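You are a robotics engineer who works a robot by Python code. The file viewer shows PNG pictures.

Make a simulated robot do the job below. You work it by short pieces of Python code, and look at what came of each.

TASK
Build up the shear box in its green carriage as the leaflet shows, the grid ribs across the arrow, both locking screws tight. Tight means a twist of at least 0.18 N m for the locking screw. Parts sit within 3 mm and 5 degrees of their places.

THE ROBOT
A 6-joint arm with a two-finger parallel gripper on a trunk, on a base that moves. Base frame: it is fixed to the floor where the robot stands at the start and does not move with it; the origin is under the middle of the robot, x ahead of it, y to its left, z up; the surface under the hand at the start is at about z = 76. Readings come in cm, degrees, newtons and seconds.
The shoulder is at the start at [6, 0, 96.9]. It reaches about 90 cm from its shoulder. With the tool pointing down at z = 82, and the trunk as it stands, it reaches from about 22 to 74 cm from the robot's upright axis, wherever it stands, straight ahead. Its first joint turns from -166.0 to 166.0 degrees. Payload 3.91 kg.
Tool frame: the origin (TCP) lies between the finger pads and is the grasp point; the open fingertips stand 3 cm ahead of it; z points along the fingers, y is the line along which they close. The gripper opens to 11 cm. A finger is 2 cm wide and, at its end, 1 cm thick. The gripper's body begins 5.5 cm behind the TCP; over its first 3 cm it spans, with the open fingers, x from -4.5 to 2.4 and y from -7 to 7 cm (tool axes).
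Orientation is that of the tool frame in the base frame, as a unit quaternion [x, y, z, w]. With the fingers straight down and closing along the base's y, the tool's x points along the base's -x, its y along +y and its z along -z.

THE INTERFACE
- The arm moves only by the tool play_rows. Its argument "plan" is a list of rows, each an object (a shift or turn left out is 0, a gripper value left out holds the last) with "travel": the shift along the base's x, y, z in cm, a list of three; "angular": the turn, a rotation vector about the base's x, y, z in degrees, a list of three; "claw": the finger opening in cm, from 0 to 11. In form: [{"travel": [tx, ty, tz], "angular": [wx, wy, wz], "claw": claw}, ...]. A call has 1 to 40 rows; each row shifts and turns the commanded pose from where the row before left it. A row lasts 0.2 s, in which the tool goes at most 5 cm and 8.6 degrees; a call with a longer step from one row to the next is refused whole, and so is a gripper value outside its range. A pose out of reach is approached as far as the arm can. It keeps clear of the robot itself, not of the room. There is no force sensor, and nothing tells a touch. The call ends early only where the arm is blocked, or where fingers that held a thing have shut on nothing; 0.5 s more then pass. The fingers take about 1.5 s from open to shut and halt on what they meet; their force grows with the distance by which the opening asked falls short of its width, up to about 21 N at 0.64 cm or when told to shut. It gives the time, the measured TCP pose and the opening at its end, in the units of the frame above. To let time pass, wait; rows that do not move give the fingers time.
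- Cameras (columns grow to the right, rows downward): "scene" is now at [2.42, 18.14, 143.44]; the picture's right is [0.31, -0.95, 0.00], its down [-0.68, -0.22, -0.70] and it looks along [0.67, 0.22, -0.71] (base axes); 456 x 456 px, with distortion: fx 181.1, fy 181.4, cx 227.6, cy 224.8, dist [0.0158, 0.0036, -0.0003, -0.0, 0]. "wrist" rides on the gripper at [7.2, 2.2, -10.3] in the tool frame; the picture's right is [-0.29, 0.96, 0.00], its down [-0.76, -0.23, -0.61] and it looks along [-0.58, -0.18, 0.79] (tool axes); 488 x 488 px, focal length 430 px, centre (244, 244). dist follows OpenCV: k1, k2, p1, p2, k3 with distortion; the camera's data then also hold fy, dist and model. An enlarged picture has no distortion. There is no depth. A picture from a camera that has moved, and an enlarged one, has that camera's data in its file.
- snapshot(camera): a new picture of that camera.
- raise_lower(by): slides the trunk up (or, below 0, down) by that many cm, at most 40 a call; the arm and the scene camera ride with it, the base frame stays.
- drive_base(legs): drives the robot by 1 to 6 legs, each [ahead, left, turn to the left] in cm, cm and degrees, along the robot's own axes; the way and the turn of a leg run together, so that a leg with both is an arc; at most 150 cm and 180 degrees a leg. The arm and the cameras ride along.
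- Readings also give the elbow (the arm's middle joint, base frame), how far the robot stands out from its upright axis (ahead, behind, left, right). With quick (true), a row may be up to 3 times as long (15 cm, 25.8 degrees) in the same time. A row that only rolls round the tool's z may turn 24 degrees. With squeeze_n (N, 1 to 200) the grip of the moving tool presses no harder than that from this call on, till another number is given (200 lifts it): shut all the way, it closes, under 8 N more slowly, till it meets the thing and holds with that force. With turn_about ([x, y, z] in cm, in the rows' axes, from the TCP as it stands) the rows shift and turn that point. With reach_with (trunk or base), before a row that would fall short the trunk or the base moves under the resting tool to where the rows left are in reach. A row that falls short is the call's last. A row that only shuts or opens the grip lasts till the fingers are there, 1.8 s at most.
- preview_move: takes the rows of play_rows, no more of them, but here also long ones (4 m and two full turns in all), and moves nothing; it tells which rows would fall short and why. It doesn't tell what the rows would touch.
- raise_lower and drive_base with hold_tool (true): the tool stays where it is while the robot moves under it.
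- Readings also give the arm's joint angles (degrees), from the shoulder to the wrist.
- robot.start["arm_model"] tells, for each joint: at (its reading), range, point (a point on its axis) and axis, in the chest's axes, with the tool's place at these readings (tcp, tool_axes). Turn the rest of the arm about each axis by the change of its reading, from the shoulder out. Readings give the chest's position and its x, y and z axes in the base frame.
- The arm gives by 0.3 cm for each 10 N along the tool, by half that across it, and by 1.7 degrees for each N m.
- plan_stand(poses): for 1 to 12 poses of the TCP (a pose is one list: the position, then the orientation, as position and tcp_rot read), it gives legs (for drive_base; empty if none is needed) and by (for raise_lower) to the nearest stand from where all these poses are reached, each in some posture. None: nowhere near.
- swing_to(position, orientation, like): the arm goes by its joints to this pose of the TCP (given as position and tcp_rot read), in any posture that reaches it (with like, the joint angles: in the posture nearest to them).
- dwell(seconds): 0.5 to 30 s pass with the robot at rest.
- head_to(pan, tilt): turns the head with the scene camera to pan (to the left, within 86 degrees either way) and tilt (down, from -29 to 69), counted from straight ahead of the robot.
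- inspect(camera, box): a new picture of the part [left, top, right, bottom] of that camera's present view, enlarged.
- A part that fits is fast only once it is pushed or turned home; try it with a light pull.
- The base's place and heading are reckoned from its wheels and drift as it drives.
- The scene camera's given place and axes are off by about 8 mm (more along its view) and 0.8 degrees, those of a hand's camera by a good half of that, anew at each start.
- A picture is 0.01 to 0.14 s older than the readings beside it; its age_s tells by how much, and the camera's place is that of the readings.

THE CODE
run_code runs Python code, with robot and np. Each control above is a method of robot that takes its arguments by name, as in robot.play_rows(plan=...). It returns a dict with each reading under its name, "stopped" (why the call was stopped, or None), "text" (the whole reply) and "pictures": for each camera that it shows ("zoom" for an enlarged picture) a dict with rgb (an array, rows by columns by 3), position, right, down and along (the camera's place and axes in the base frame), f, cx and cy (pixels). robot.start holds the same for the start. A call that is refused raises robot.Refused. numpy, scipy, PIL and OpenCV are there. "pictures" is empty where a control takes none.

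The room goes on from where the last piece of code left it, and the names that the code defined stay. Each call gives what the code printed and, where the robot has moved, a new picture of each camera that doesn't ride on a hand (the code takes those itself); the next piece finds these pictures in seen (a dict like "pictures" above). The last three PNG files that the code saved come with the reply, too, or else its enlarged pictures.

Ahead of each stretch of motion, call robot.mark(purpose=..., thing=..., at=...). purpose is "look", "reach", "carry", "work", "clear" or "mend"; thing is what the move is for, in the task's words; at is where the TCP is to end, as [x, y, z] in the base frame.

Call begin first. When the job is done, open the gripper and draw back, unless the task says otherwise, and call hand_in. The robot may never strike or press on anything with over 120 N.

Request:
begin()

```text
The code runs in /workdir/runs/start0.
t: 0.0
position: [35.53, 24.05, 107.57]
tcp_rot: [0.0, 1.0, -0.001, 0.0]
width: 11.0
joint angles: [-39.0, 12.0, 0.0, 81.5, 0.0, 86.5, 39.0]
elbow: [9.78, 2.95, 133.08]
trunk travel left (down, up): [-40.9, 18.1]
robot x, y, heading: [-0.31, 0.21, -0.3]
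stands out: [41.0, 29.6, 31.0, 29.6]
chest position: [0.0, 0.16, 96.97]
chest axes: [[1.0, 0.0, -0.0003], [0.0, 1.0, -0.0009], [0.0003, 0.0009, 1.0]]
head pan, tilt: [18.1, 45.5]
at 0 s; pictures: scene
```

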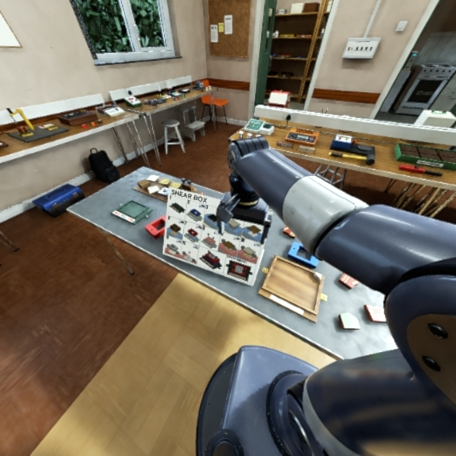

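```python
from PIL import Image
import json
def save(p,name):
    Image.fromarray(np.asarray(p['rgb']).astype('uint8')).save(name)
print(robot.start.keys())
print(robot.start['arm_model'])
r=robot.inspect(camera='scene',box=[155,180,275,300]); print(r['text']); z=r['pictures']['zoom']; save(z,'a.png'); print({k:v for k,v in z.items() if k!='rgb'}, z['rgb'].shape)
r=robot.inspect(camera='scene',box=[250,210,400,360]); save(r['pictures']['zoom'],'b.png')
r=robot.snapshot(camera='wrist'); save(r['pictures']['wrist'],'c.png');print({k:v for k,v in r['pictures']['wrist'].items() if k!='rgb'})
```

```text
dict_keys(['stopped', 'text', 't', 'position', 'tcp_rot', 'width', 'joint angles', 'elbow', 'trunk travel left (down, up)', 'robot x, y, heading', 'stands out', 'chest position', 'chest axes', 'head pan, tilt', 'pictures', 'arm_model'])
{'at': [-38.97, 11.98, 0.0, 81.55, -0.01, 86.47, 38.97], 'range': [[-164.0, 164.0], [-84.0, 118.0], [0.0, 0.0], [2.0, 152.0], [-164.0, 164.0], [-115.0, 115.0], [-172.0, 172.0]], 'point': [[5.98, -0.07, -16.55], [5.98, -0.09, 0.02], [7.74, 1.33, 10.7], [9.56, 2.79, 36.25], [17.76, 9.43, 32.6], [35.49, 23.77, 31.21], [35.5, 23.77, 24.21]], 'axis': [[0.0003, 0.0009, -1.0], [-0.6289, 0.7775, 0.0005], [0.0, 0.0, 0.0], [-0.6289, 0.7775, 0.0005], [0.776, 0.6277, -0.0608], [-0.6289, 0.7775, 0.0004], [0.0003, 0.0008, -1.0]], 'slides': [False, False, False, False, False, False, False], 'tcp': [35.5, 23.79, 10.71], 'tool_axes': [[-1.0, -0.0001, -0.0003], [-0.0001, 1.0, 0.0008], [0.0003, 0.0008, -1.0]]}
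3.81 times; it has an f, cx and cy of its own
{'position': array([  2.42,  18.14, 143.44]), 'right': array([ 3.102e-01, -9.507e-01,  8.000e-04]), 'down': array([-0.6783, -0.2219, -0.7004]), 'along': array([ 0.6661,  0.2168, -0.7137]), 'f': 689.4, 'cx': 275.6, 'cy': 170.3, 'age_s': 0.123} (456, 456, 3)
{'position': array([ 28.44,  26.28, 117.72]), 'right': array([ 0.2892,  0.9573, -0.0012]), 'down': array([ 0.7598, -0.2287,  0.6087]), 'along': array([ 0.5824, -0.177 , -0.7934]), 'f': 430.0, 'cx': 244.0, 'cy': 244.0, 'age_s': 0.108}
at 0 s; pictures: a.png, b.png, c.png
```

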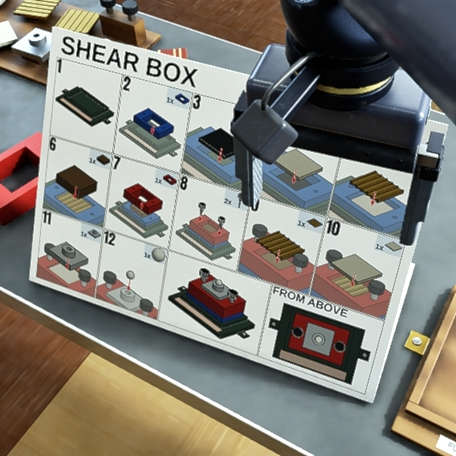

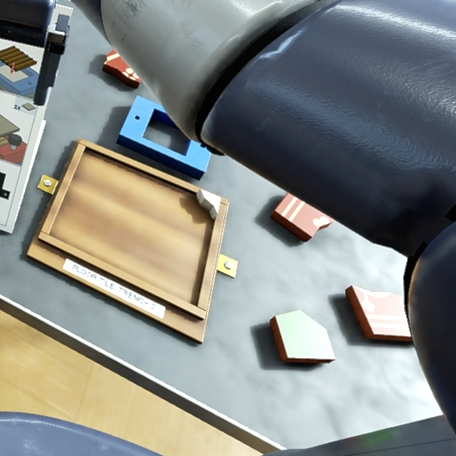

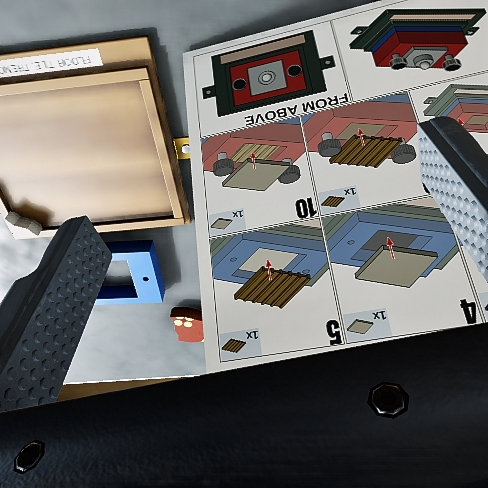

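```python
def insp(cam,box,name,scale=2,rot=0):
    r=robot.inspect(camera=cam,box=[int(b) for b in box]); z=r['pictures']['zoom']
    im=Image.fromarray(np.asarray(z['rgb']).astype('uint8'))
    if rot: im=im.rotate(rot,resample=Image.BICUBIC)
    im=im.resize((im.width*scale,im.height*scale),Image.LANCZOS); im.save(name)
    return z
z1=insp('scene',[100,160,200,260],'a.png')
z2=insp('scene',[160,190,236,266],'b.png')
z3=insp('scene',[190,212,266,288],'c.png')
```

```text
at 0 s; pictures: a.png, b.png, c.png
```

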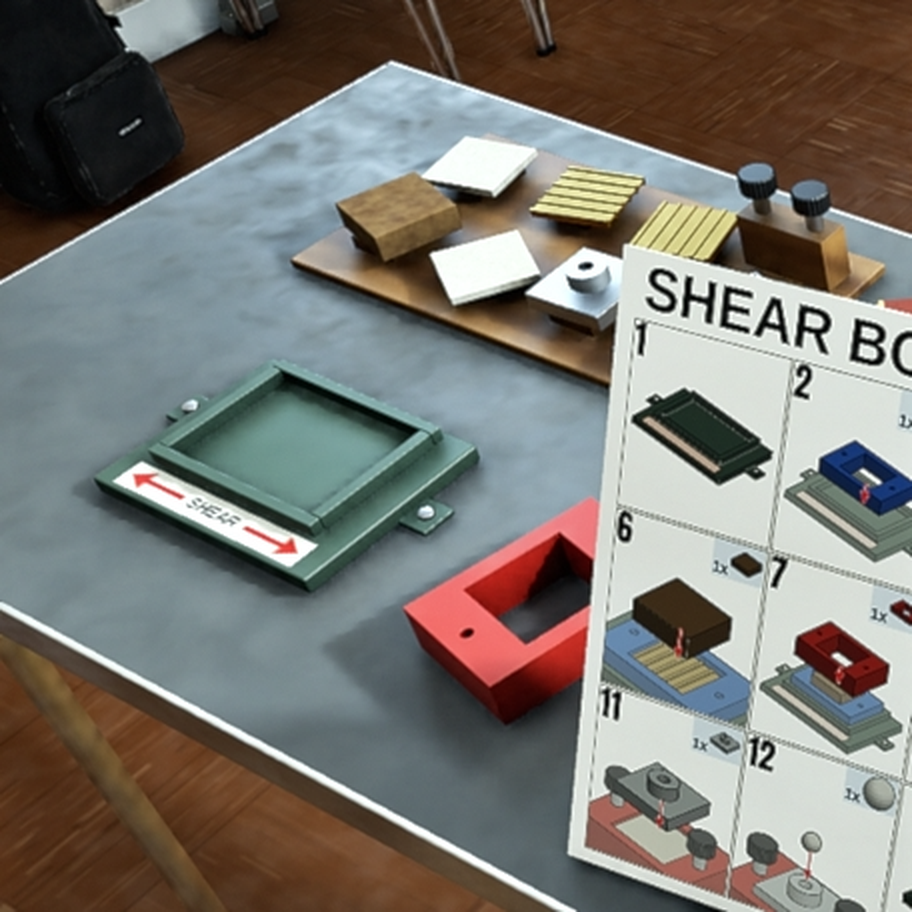

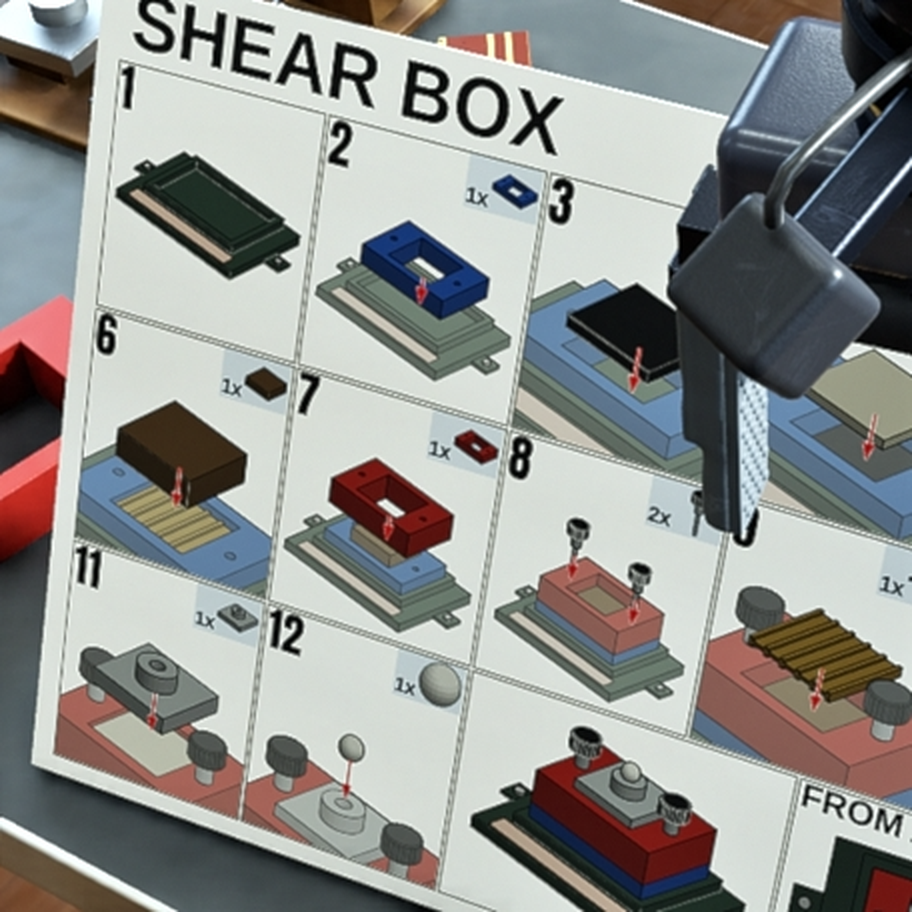

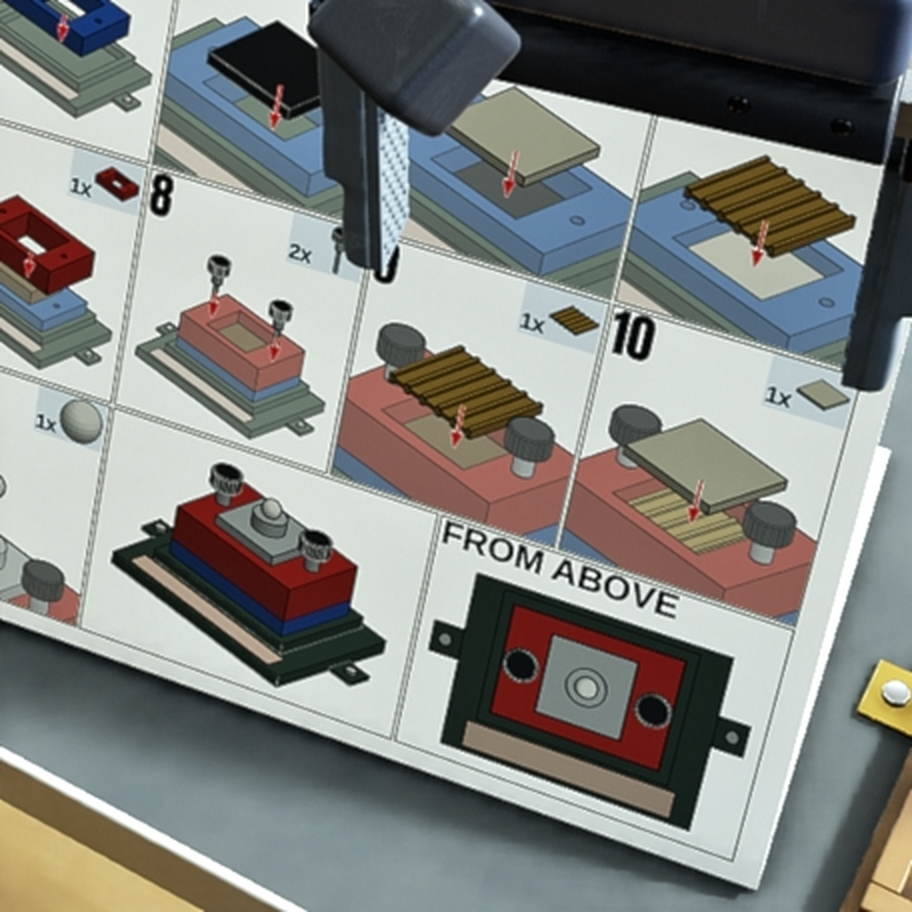

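```python
z1=insp('wrist',[200,210,360,370],'a.png',rot=180)
z2=insp('wrist',[290,80,430,220],'b.png',rot=180)
z3=insp('wrist',[190,20,350,180],'c.png',rot=180)
```

```text
at 0 s; pictures: a.png, b.png, c.png
```

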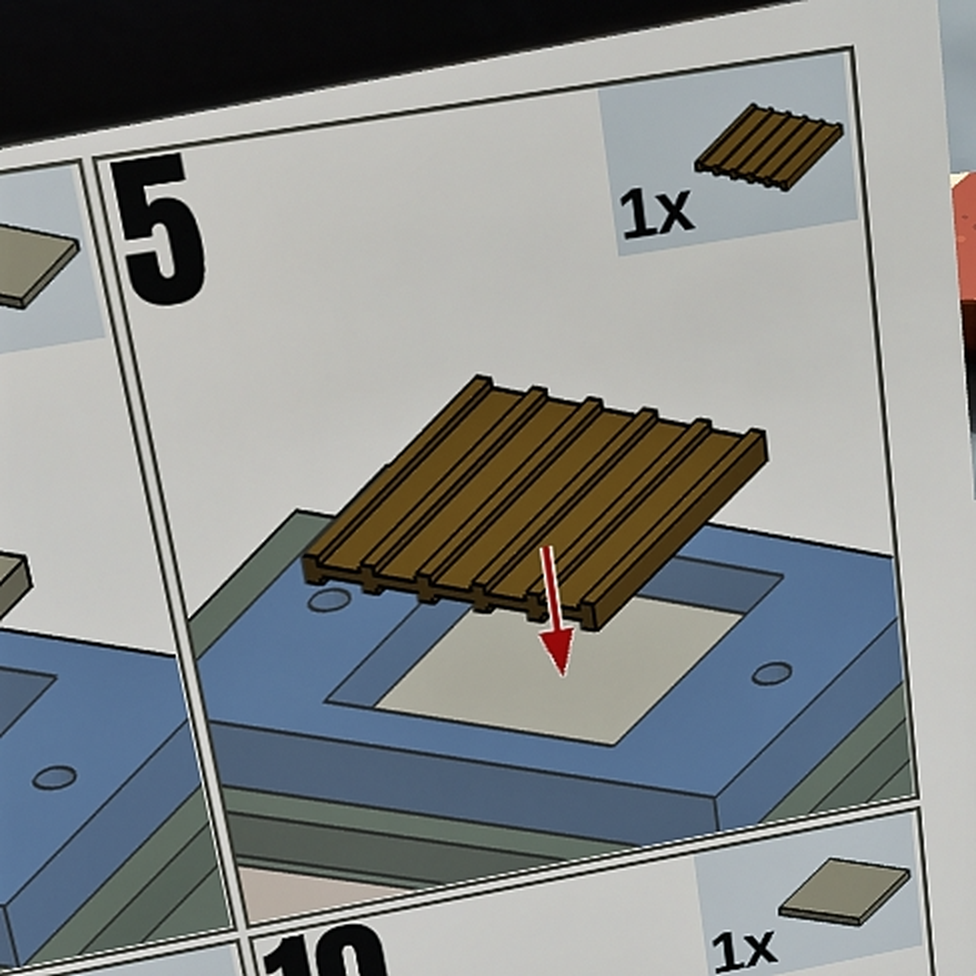

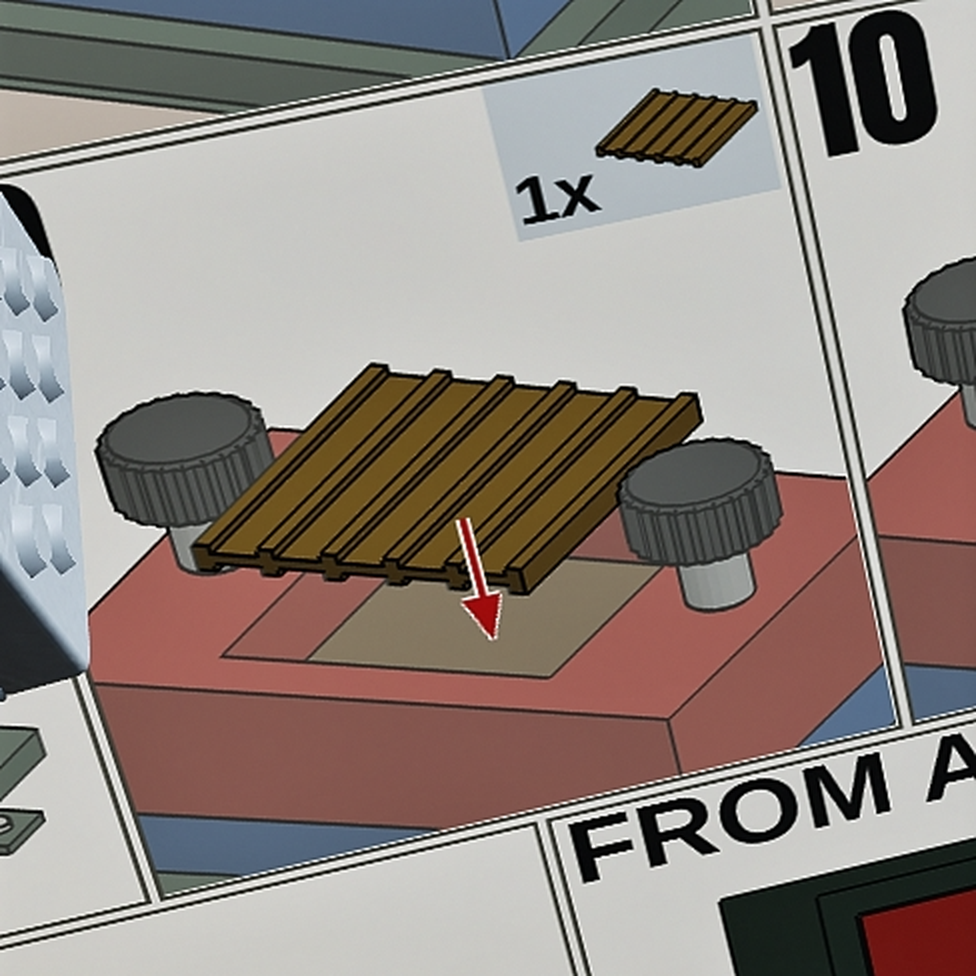

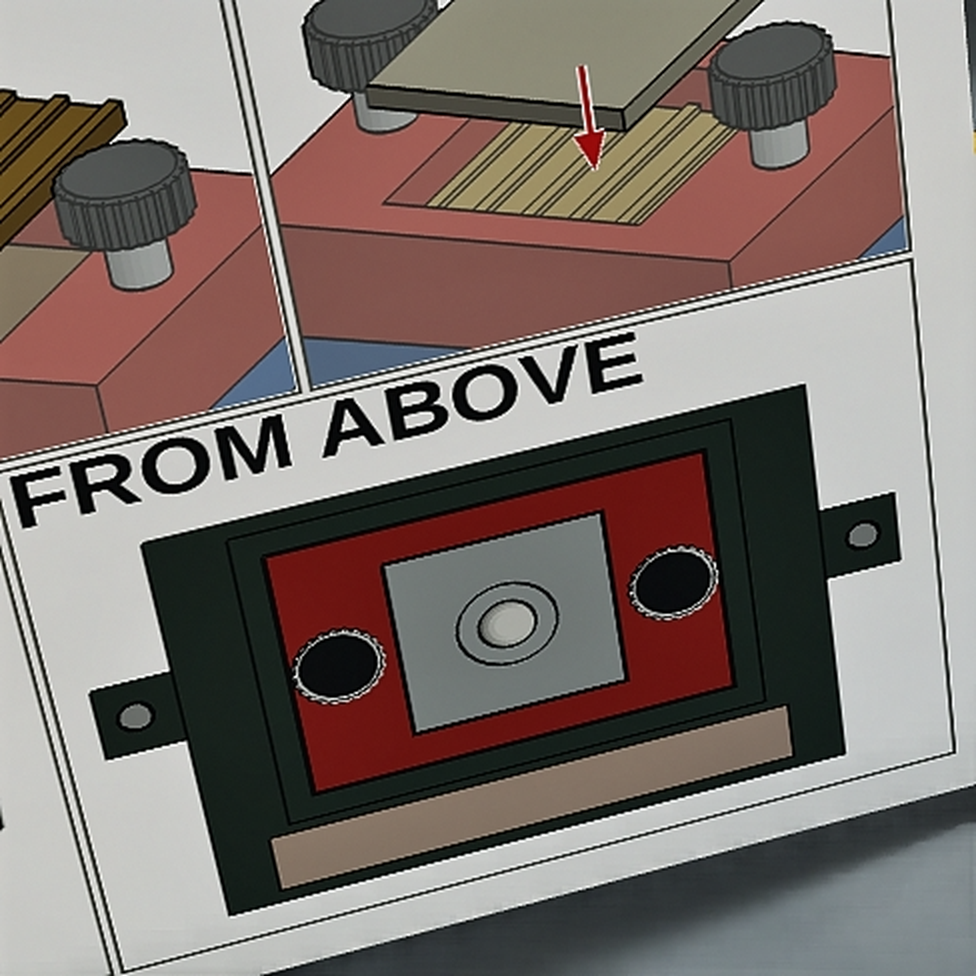

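```python
import cv2
from scipy.spatial.transform import Rotation as Rot
np.set_printoptions(precision=2,suppress=True,linewidth=160)
def ray(p,u,v):
    if p.get('dist') is not None:
        K=np.array([[p['f'],0,p['cx']],[0,p.get('fy',p['f']),p['cy']],[0,0,1.]])
        x,y=cv2.undistortPoints(np.array([[[u,v]]],float),K,np.array(p['dist'],float))[0,0]
    else:
        x=(u-p['cx'])/p['f']; y=(v-p['cy'])/p['f']
    d=x*np.array(p['right'])+y*np.array(p['down'])+np.array(p['along'])
    return np.array(p['position'],float),d/np.linalg.norm(d)
def onz(p,u,v,z):
    o,d=ray(p,u,v); return o+d*(z-o[2])/d[2]
def proj(p,X):
    X=np.atleast_2d(X)-np.array(p['position'])
    c=np.stack([X@np.array(p['right']),X@np.array(p['down']),X@np.array(p['along'])],1)
    if p.get('dist') is not None:
        K=np.array([[p['f'],0,p['cx']],[0,p.get('fy',p['f']),p['cy']],[0,0,1.]])
        return cv2.projectPoints(c,np.zeros(3),np.zeros(3),K,np.array(p['dist'],float))[0][:,0]
    return np.stack([p['cx']+p['f']*c[:,0]/c[:,2],p['cy']+p['f']*c[:,1]/c[:,2]],1)
def tri(obs):
    A=np.zeros((3,3));b=np.zeros(3);R=[]
    for p,u,v in obs:
        o,d=ray(p,u,v);M=np.eye(3)-np.outer(d,d);A+=M;b+=M@o;R.append((o,M))
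    X=np.linalg.solve(A,b)
    return X,[float(np.linalg.norm(M@(X-o))) for o,M in R]
S0=robot.start['pictures']['scene']
print({k:v for k,v in S0.items() if k!='rgb'})
for n,(u,v,z) in dict(tFL=(66,209,76),tBL=(143,167,76),tF=(340,358,76),tF2=(180,272,76),carr=(132,209,77),red=(155,226,79),blue=(303,254,78),soil=(144,183,79),screw=(183,180,83),leafBL=(163,254,76),leafBR=(253,286,76),tray=(290,288,76)).items():
    print(n,onz(S0,u,v,z))
W0=robot.snapshot(camera='wrist')['pictures']['wrist']
print('blue corner',onz(W0,153,241,78),onz(W0,163,302,78),'hole',onz(W0,146,279,78))
print('leaf BR',onz(W0,184,52,76))
print('table far',onz(W0,130,380,76))
zA=insp('scene',[100,160,200,260],'a.png')
zB=insp('scene',[265,210,341,286],'b.png')
zC=insp('scene',[150,170,290,310],'c.png')
```

```text
{'position': array([  2.42,  18.14, 143.44]), 'right': array([ 0.31, -0.95,  0.  ]), 'down': array([-0.68, -0.22, -0.7 ]), 'along': array([ 0.67,  0.22, -0.71]), 'f': 181.1, 'cx': 227.6, 'cy': 224.8, 'fy': 181.4, 'dist': array([ 0.02,  0.  , -0.  , -0.  ,  0.  ]), 'model': 'radial', 'age_s': 0.123}
tFL [ 48.93 128.6   76.  ]
tBL [103.38 117.99  76.  ]
tF [ 22.63 -10.84  76.  ]
tF2 [33.18 48.9  76.  ]
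carr [59.55 92.92 77.  ]
red [50.62 71.53 79.  ]
blue [56.78  1.23 78.  ]
soil [ 81.49 100.17  79.  ]
screw [86.94 74.54 83.  ]
leafBL [38.87 60.53 76.  ]
leafBR [36.59 18.78 76.  ]
tray [40.29  4.99 76.  ]
blue corner [54.14  7.45 78.  ] [63.65  4.6  78.  ] hole [59.33  4.18 78.  ]
leaf BR [36.38 18.11 76.  ]
table far [80.27 -8.67 76.  ]
at 0 s; pictures: a.png, b.png, c.png
```

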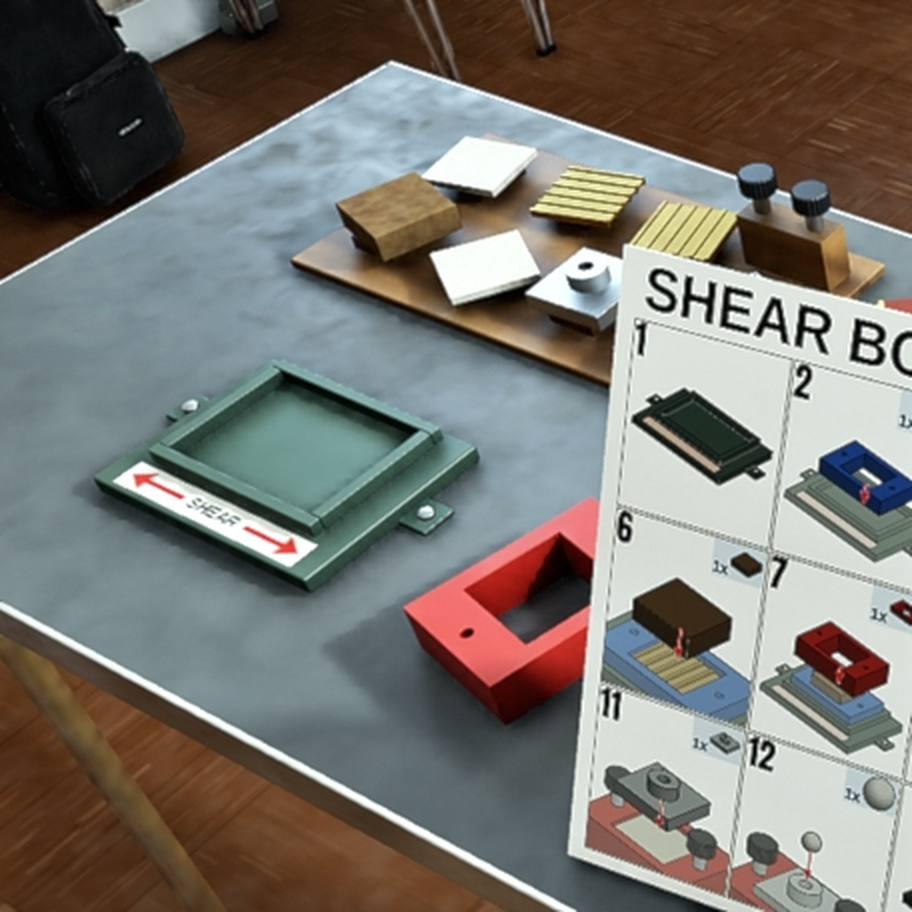

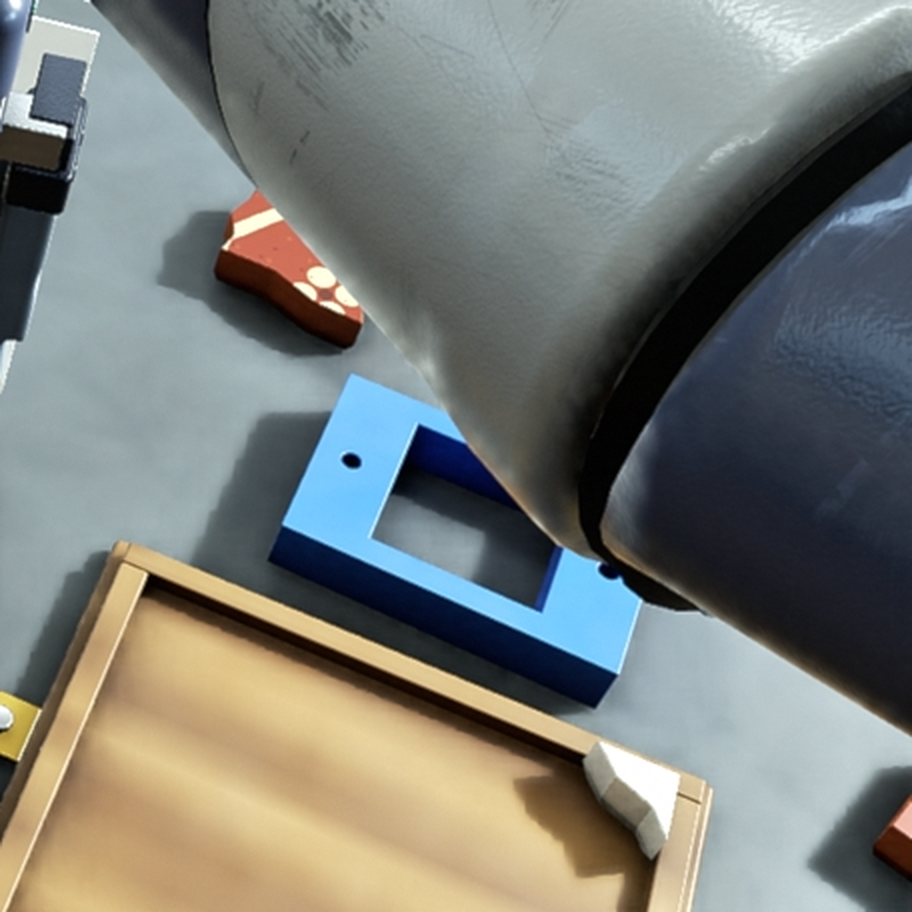

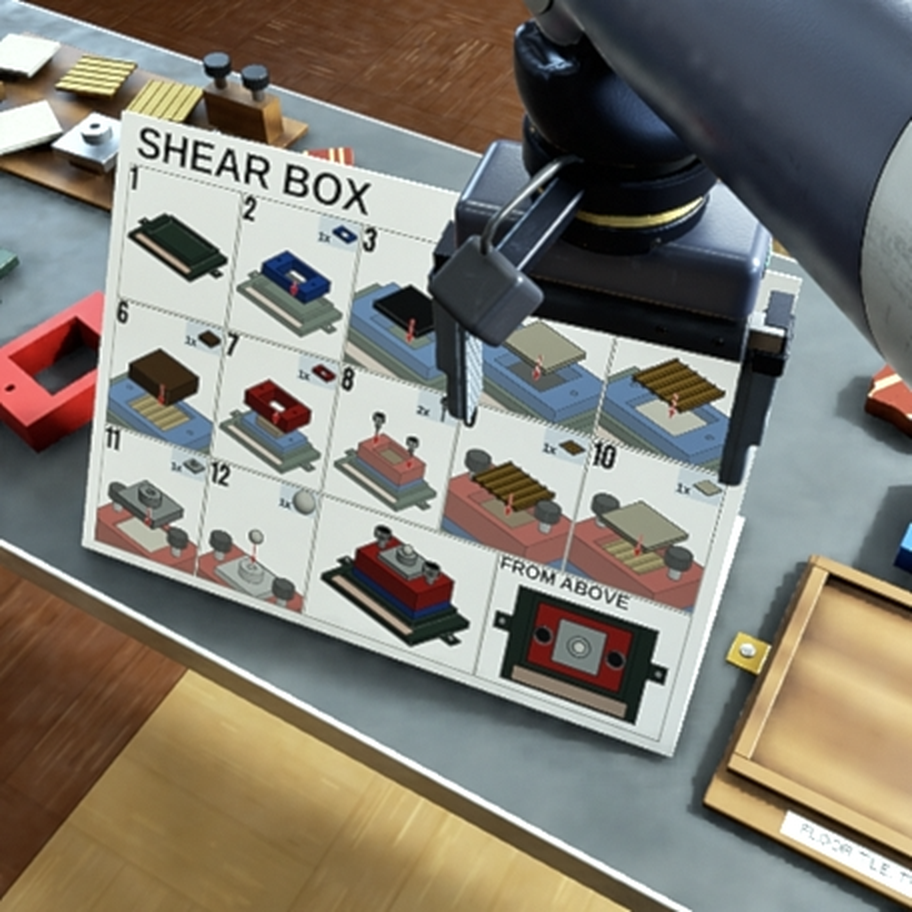

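```python
zW=insp('wrist',[70,220,180,330],'a.png')
def P(z,u,v,s=2): return (z,(u+0.5)/s-0.5,(v+0.5)/s-0.5)
# leaflet: icon of step 10, ball
print(tri([P(zC,709,487),(W0,217,223)]))
print(tri([P(zC,674,410),(W0,269,263)]))
print(tri([P(zC,579,648),(W0,266,77)]))
for n,(u,v) in dict(FL=(283,524),BL=(353,376),FR=(617,674),iFL=(372,538),iBL=(418,424),iFR=(540,611),h1=(351,460)).items():
    print(n,onz(*P(zB,u,v),78.5))
for n,(u,v) in dict(FLb=(269,560),FRb=(595,708)).items():
    print(n,onz(*P(zB,u,v),76))
for n,(u,v) in dict(t1=(120,541),t2=(713,786)).items():
    print(n,onz(*P(zB,u,v),78))
zD=insp('scene',[40,180,240,380],'b.png')
zE=insp('scene',[170,226,400,456],'c.png')
print(zW['position'].tolist(),zW['right'].tolist(),robot.start['position'],robot.start['tcp_rot'])
```

```text
(array([43.52, 19.85, 93.6 ]), [0.33856174102823156, 0.33856174102823744])
(array([45.98, 22.66, 96.11]), [0.23949975309389349, 0.23949975309389818])
(array([38.96, 25.15, 81.35]), [0.28758301364354694, 0.28758301364354016])
FL [54.57  7.39 78.5 ]
BL [62.44  5.44 78.5 ]
FR [51.77 -3.99 78.5 ]
iFL [54.94  4.3  78.5 ]
iBL [60.81  2.97 78.5 ]
iFR [53.59 -1.47 78.5 ]
h1 [58.3   5.25 78.5 ]
FLb [54.77  7.33 76.  ]
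FRb [51.99 -4.09 76.  ]
t1 [52.38 12.84 78.  ]
t2 [48.66 -7.11 78.  ]
[28.44, 26.28, 117.72] [0.2892, 0.9573, -0.0012] [35.53, 24.05, 107.57] [0.0, 1.0, -0.001, 0.0]
at 0 s; pictures: a.png, b.png, c.png
```

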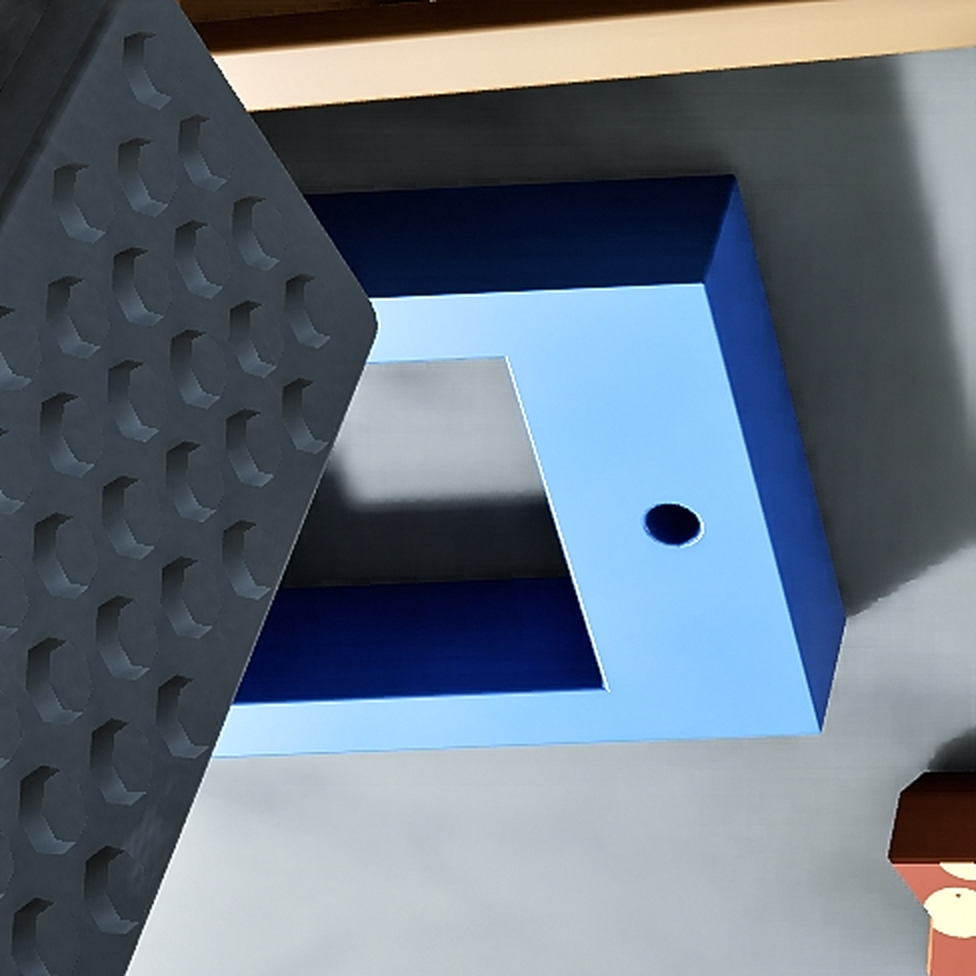

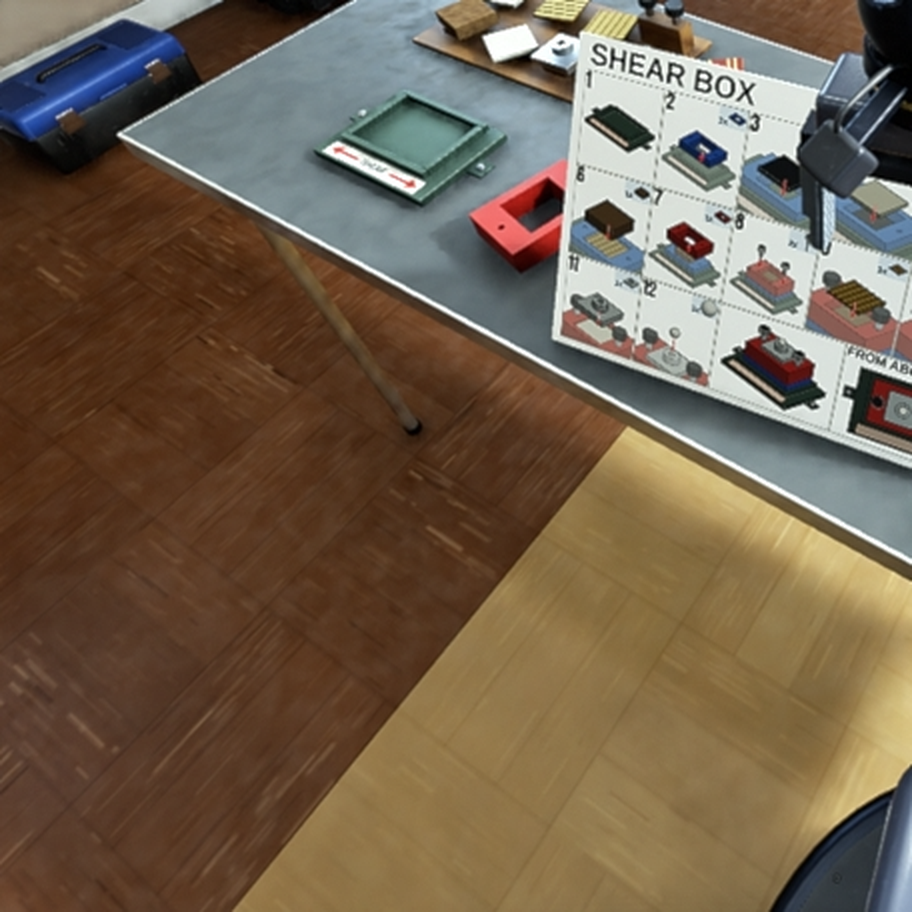

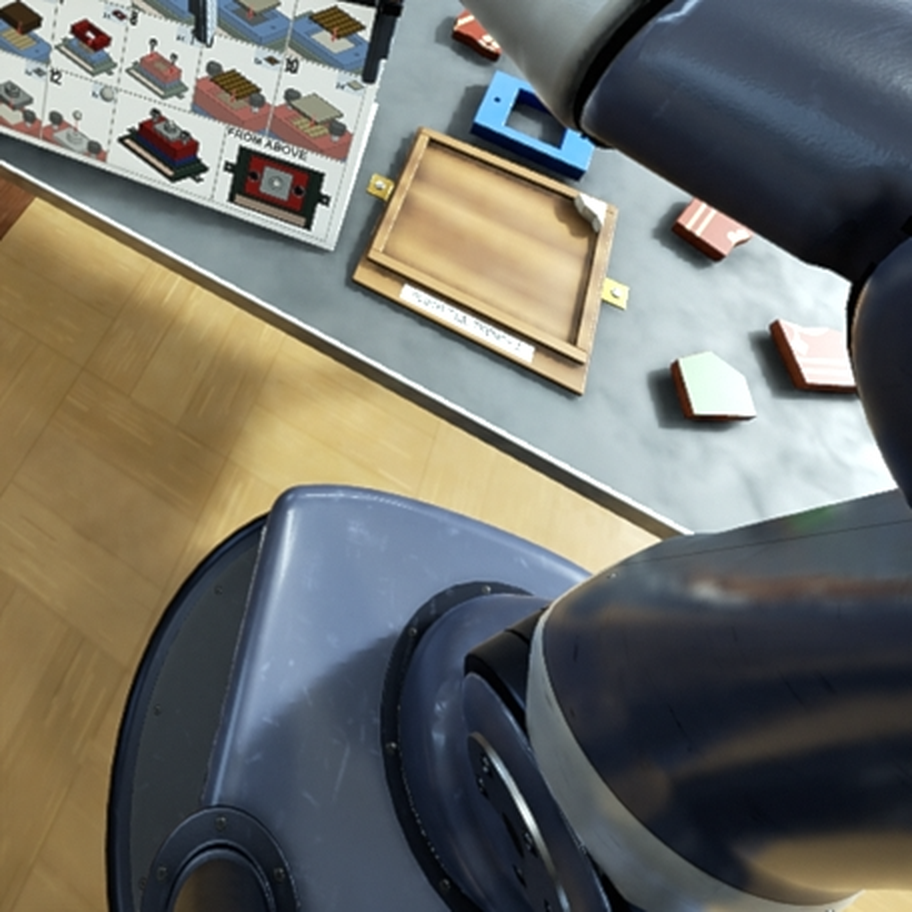

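```python
R0=Rot.from_quat([0,1,0,0])
def Ryaw(psi): return Rot.from_euler('z',psi,degrees=True)*R0
def yaw_of(R):
    y=R.apply([0,1,0]); return np.degrees(np.arctan2(-y[0],y[1]))
last=robot.start
cmd={'p':np.array(last['position'],float),'R':Rot.from_quat(last['tcp_rot'])}
def show(r):
    R=Rot.from_quat(r['tcp_rot'])
    print('t',r['t'],'pos',r['position'],'yaw %.2f'%yaw_of(R),'tilt',np.degrees(R.apply([0,0,1])[:2]),'w',r['width'],'stop',r['stopped'],'\n  j',r['joint angles'],'cmd',cmd['p'],'%.2f'%yaw_of(cmd['R']),'chest',r['chest position'])
def path_pts(pts,rad):
    pts=[np.array(p,float) for p in pts]; out=[pts[0]]
    if np.isscalar(rad): rad=[rad]*(len(pts)-2)
    for i in range(1,len(pts)-1):
        a,b,c=pts[i-1:i+2]; la=np.linalg.norm(a-b); lc=np.linalg.norm(c-b)
        ra=min(rad[i-1],la*(0.7 if i==1 else .5)); rc=min(rad[i-1],lc*(0.7 if i==len(pts)-2 else .5))
        s=b+(a-b)/la*ra; e=b+(c-b)/lc*rc
        for t in np.linspace(0,1,15): out.append((1-t)**2*s+2*t*(1-t)*b+t*t*e)
    out.append(pts[-1]); out=np.array(out)
    s=np.r_[0,np.cumsum(np.linalg.norm(np.diff(out,axis=0),axis=1))]
    return out,s
def make_rows(way,R=None,dyaw=None,claw=None,v=4.0,rad=6,rot_span=(0,1),claw_at=0.0,nmin=2,wmax=8.3):
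    pts,s=path_pts([cmd['p']]+list(way),rad); L=s[-1]
    Ra=cmd['R']
    if R is None: R=Ra
    if dyaw is None: dyaw=(yaw_of(R)-yaw_of(Ra)+180)%360-180
    rest=(R*(Rot.from_euler('z',dyaw,degrees=True)*Ra).inv()).as_rotvec()
    def trap(t,a):
        t=np.clip(t,0,1); vm=1/(1-a)
        return np.where(t<a,vm*t*t/(2*a),np.where(t>1-a,1-vm*(1-t)**2/(2*a),vm*(t-a/2)))
    for n in range(nmin,200):
        t=np.linspace(0,1,n+1); u=trap(t,min(0.4,2.5/n))
        Pp=np.stack([np.interp(u*L,s,pts[:,k]) for k in range(3)],1) if L>1e-6 else np.repeat(pts[:1],n+1,0)
        w=trap((u-rot_span[0])/(rot_span[1]-rot_span[0]),0.02)
        Rs=[Rot.from_rotvec(rest*x)*Rot.from_euler('z',dyaw*x,degrees=True)*Ra for x in w]
        dP=np.diff(Pp,axis=0); dW=np.array([np.degrees((Rs[i+1]*Rs[i].inv()).as_rotvec()) for i in range(n)])
        if np.linalg.norm(dP,axis=1).max()<=v and np.linalg.norm(dW,axis=1).max()<=wmax: break
    rows=[{'travel':[round(float(x),4) for x in dP[i]],'angular':[round(float(x),4) for x in dW[i]]} for i in range(n)]
    if claw is not None:
        i=int(np.searchsorted(u[1:],claw_at)); rows[min(i,n-1)]['claw']=float(claw)
    return rows,Pp[-1],R
def play(rows,**kw):
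    global last
    for i in range(0,len(rows),40):
        ch=rows[i:i+40]
        last=robot.play_rows(plan=ch,**kw)
        for r in ch:
            cmd['p']=cmd['p']+np.array(r.get('travel',[0,0,0])); cmd['R']=Rot.from_rotvec(np.radians(r.get('angular',[0,0,0])))*cmd['R']
        if last['stopped']:
            print('STOPPED',last['text']); sync(); break
    show(last); return last
def sync():
    cmd['p']=np.array(last['position'],float); cmd['R']=Rot.from_quat(last['tcp_rot'])
def go(way,squeeze_n=None,**kw):
    rows,_,_=make_rows(way,**kw)
    return play(rows,**({'squeeze_n':squeeze_n} if squeeze_n else {}))
def prev(way,**kw):
    rows,_,_=make_rows(way,**kw); print(len(rows),robot.preview_move(plan=rows[:40])['text'])
def mark(p,t,at): robot.mark(purpose=p,thing=t,at=[round(float(x),2) for x in at])
shots={}
def hires(name=None,k=2,fn='w.png'):
    N=488; st=N//k; img=np.zeros((N*k,N*k,3),np.uint8)
    for i in range(k):
        for j in range(k):
            z=robot.inspect(camera='wrist',box=[j*st,i*st,(j+1)*st,(i+1)*st])['pictures']['zoom']
            img[i*N:(i+1)*N,j*N:(j+1)*N]=z['rgb']
            if i==0 and j==0: p=dict(z)
    p['rgb']=img; p['tcp']=np.array(last['position']); p['q']=np.array(last['tcp_rot']); p['cmdp']=cmd['p'].copy(); p['cmdR']=cmd['R']; p['width']=last['width']
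    if name: shots[name]=p
    if fn: save(p,fn)
    return p
h=hires('start',fn=None); print(h['f'],h['cx'],h['cy'])
tgt=[57.1,0.75,88.0]
prev([[41,3,106],[57.1,0.75,96],tgt],R=Ryaw(76.5),claw=10.0,rad=10)
mark('reach','blue lower half of the shear box',[57.1,0.75,80.2])
r=go([[41,3,106],[57.1,0.75,96],tgt],R=Ryaw(76.5),claw=10.0,rad=10,rot_span=(0,.9))
print(r['text'],r['pictures'].keys())
h=hires('blue0')
```

```text
860.1 488.0 488.0
14 every row is in reach
t 3.8 pos [57.01, 0.56, 88.27] yaw 76.35 tilt [-0.2 -0.3] w 9.98 stop None 
  j [-0.7, 41.9, 0.0, 74.0, -0.2, 64.2, -75.6] cmd [57.1   0.75 88.  ] 76.50 chest [0.09, -0.03, 96.89]
t: 3.8
position: [57.01, 0.56, 88.27]
tcp_rot: [-0.618, 0.786, -0.001, -0.003]
width: 9.98
joint angles: [-0.7, 41.9, 0.0, 74.0, -0.2, 64.2, -75.6]
elbow: [28.29, 0.3, 125.78]
joints allow a turn about the tool's z of: [240.0, -90.0]
trunk travel left (down, up): [-40.9, 18.1]
robot x, y, heading: [-0.31, 0.21, -0.3]
stands out: [63.6, 29.6, 29.6, 29.6]
chest position: [0.09, -0.03, 96.89]
chest axes: [[1.0, 0.0, -0.0009], [0.0, 1.0, -0.0005], [0.0009, 0.0005, 1.0]]
head pan, tilt: [18.1, 45.5] dict_keys([])
at 4 s; pictures: scene, w.png
```

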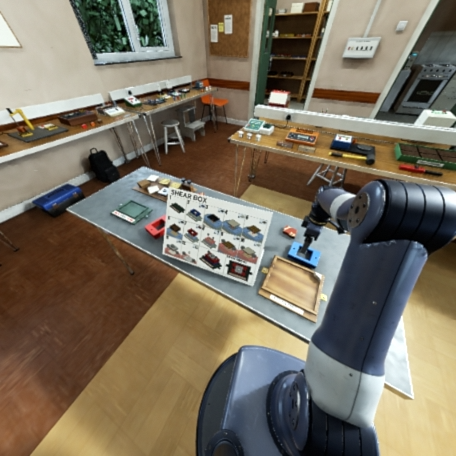

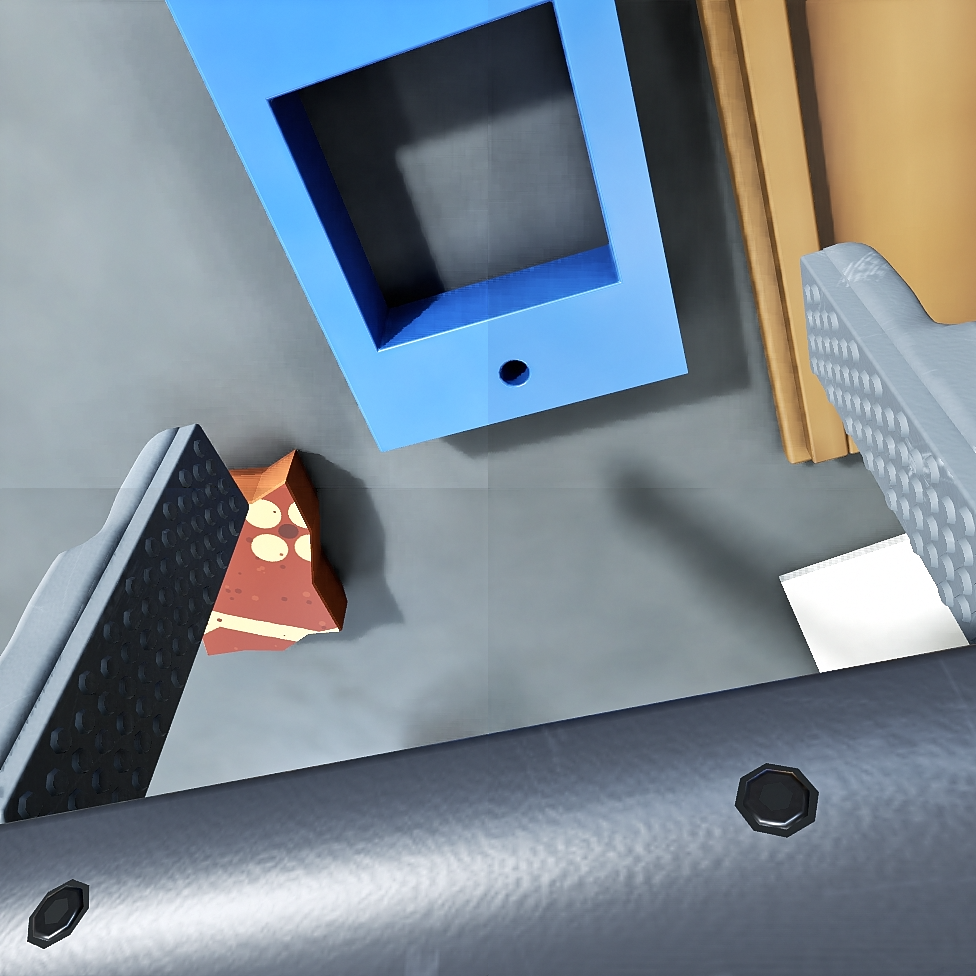

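```python
def P(z,u,v,s=2): return (z,u/s,v/s)
h=shots['blue0']
for n,a,b,c in [('FL',(688,373),(703,284),(283,524)),('BL',(381,452),(821,734),(353,376)),('iFL',(619,282),(507,357),(372,538)),('iBL',(378,351),(608,689),(418,424)),('hole',(514,373),(673,524),(351,460))]:
    print(n,tri([P(h,*a,1),P(zW,*b)]),tri([P(h,*a,1),P(zB,*c)]),onz(h,*a,78.3))
for a in [(269,99),(553,1)]: print(onz(h,*a,78.3))
# nominal camera in tool
def camM(p): return np.stack([p['right'],p['down'],p['along']],1)
for k in ['start','blue0']:
    p=shots[k]; Rt=Rot.from_quat(p['q']).as_matrix()
    print(Rt.T@(p['position']-p['tcp'])); print(np.array2string((Rt.T@camM(p)).T,precision=4))
Rt=Rot.from_quat(h['q'])
for y in (-4.99,4.99):
    for x in (1,-1): print(x,y,proj(h,h['tcp']+Rt.apply([x,y,3])))
zf1=insp('wrist',[60,195,141,276],'a.png')
zf2=insp('wrist',[385,115,466,196],'b.png')
zs=insp('scene',[270,205,346,281],'c.png')
```

```text
FL (array([54.65,  6.58, 78.66]), [0.38353747910447145, 0.38353747910447705]) (array([54.62,  7.08, 77.97]), [0.3657242127770692, 0.36572421277707917]) [54.35  6.55 78.3 ]
BL (array([63.11,  4.66, 78.32]), [0.2853075401595557, 0.28530754015954984]) (array([63.44,  5.14, 77.25]), [0.11287791950455259, 0.11287791950456594]) [62.82  4.51 78.3 ]
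iFL (array([55.15,  3.45, 78.49]), [0.3991015318450473, 0.3991015318450341]) (array([55.14,  3.88, 77.77]), [0.40393076276343437, 0.40393076276343964]) [54.83  3.29 78.3 ]
iBL (array([61.4 ,  2.03, 78.27]), [0.3294387615048315, 0.3294387615048162]) (array([61.76,  2.5 , 77.09]), [0.2641398226953317, 0.2641398226953244]) [61.06  1.84 78.3 ]
hole (array([58.61,  4.34, 78.44]), [0.3411906151867325, 0.34119061518674965]) (array([58.79,  4.87, 77.5 ]), [0.3245581631668841, 0.3245581631668761]) [58.33  4.2  78.3 ]
[59.58 -4.41 78.3 ]
[53.38 -2.93 78.3 ]
[  7.09   2.21 -10.15]
[[-0.2892  0.9573 -0.0007]
 [-0.7598 -0.2299 -0.6082]
 [-0.5824 -0.1754  0.7938]]
[  7.25   2.23 -10.  ]
[[-0.29    0.957   0.0002]
 [-0.7594 -0.23   -0.6086]
 [-0.5824 -0.1766  0.7935]]
1 -4.99 [[200.6  403.02]]
-1 -4.99 [[251.43 488.72]]
1 4.99 [[772.83 245.34]]
-1 4.99 [[784.24 353.91]]
at 4 s; pictures: a.png, b.png, c.png
```

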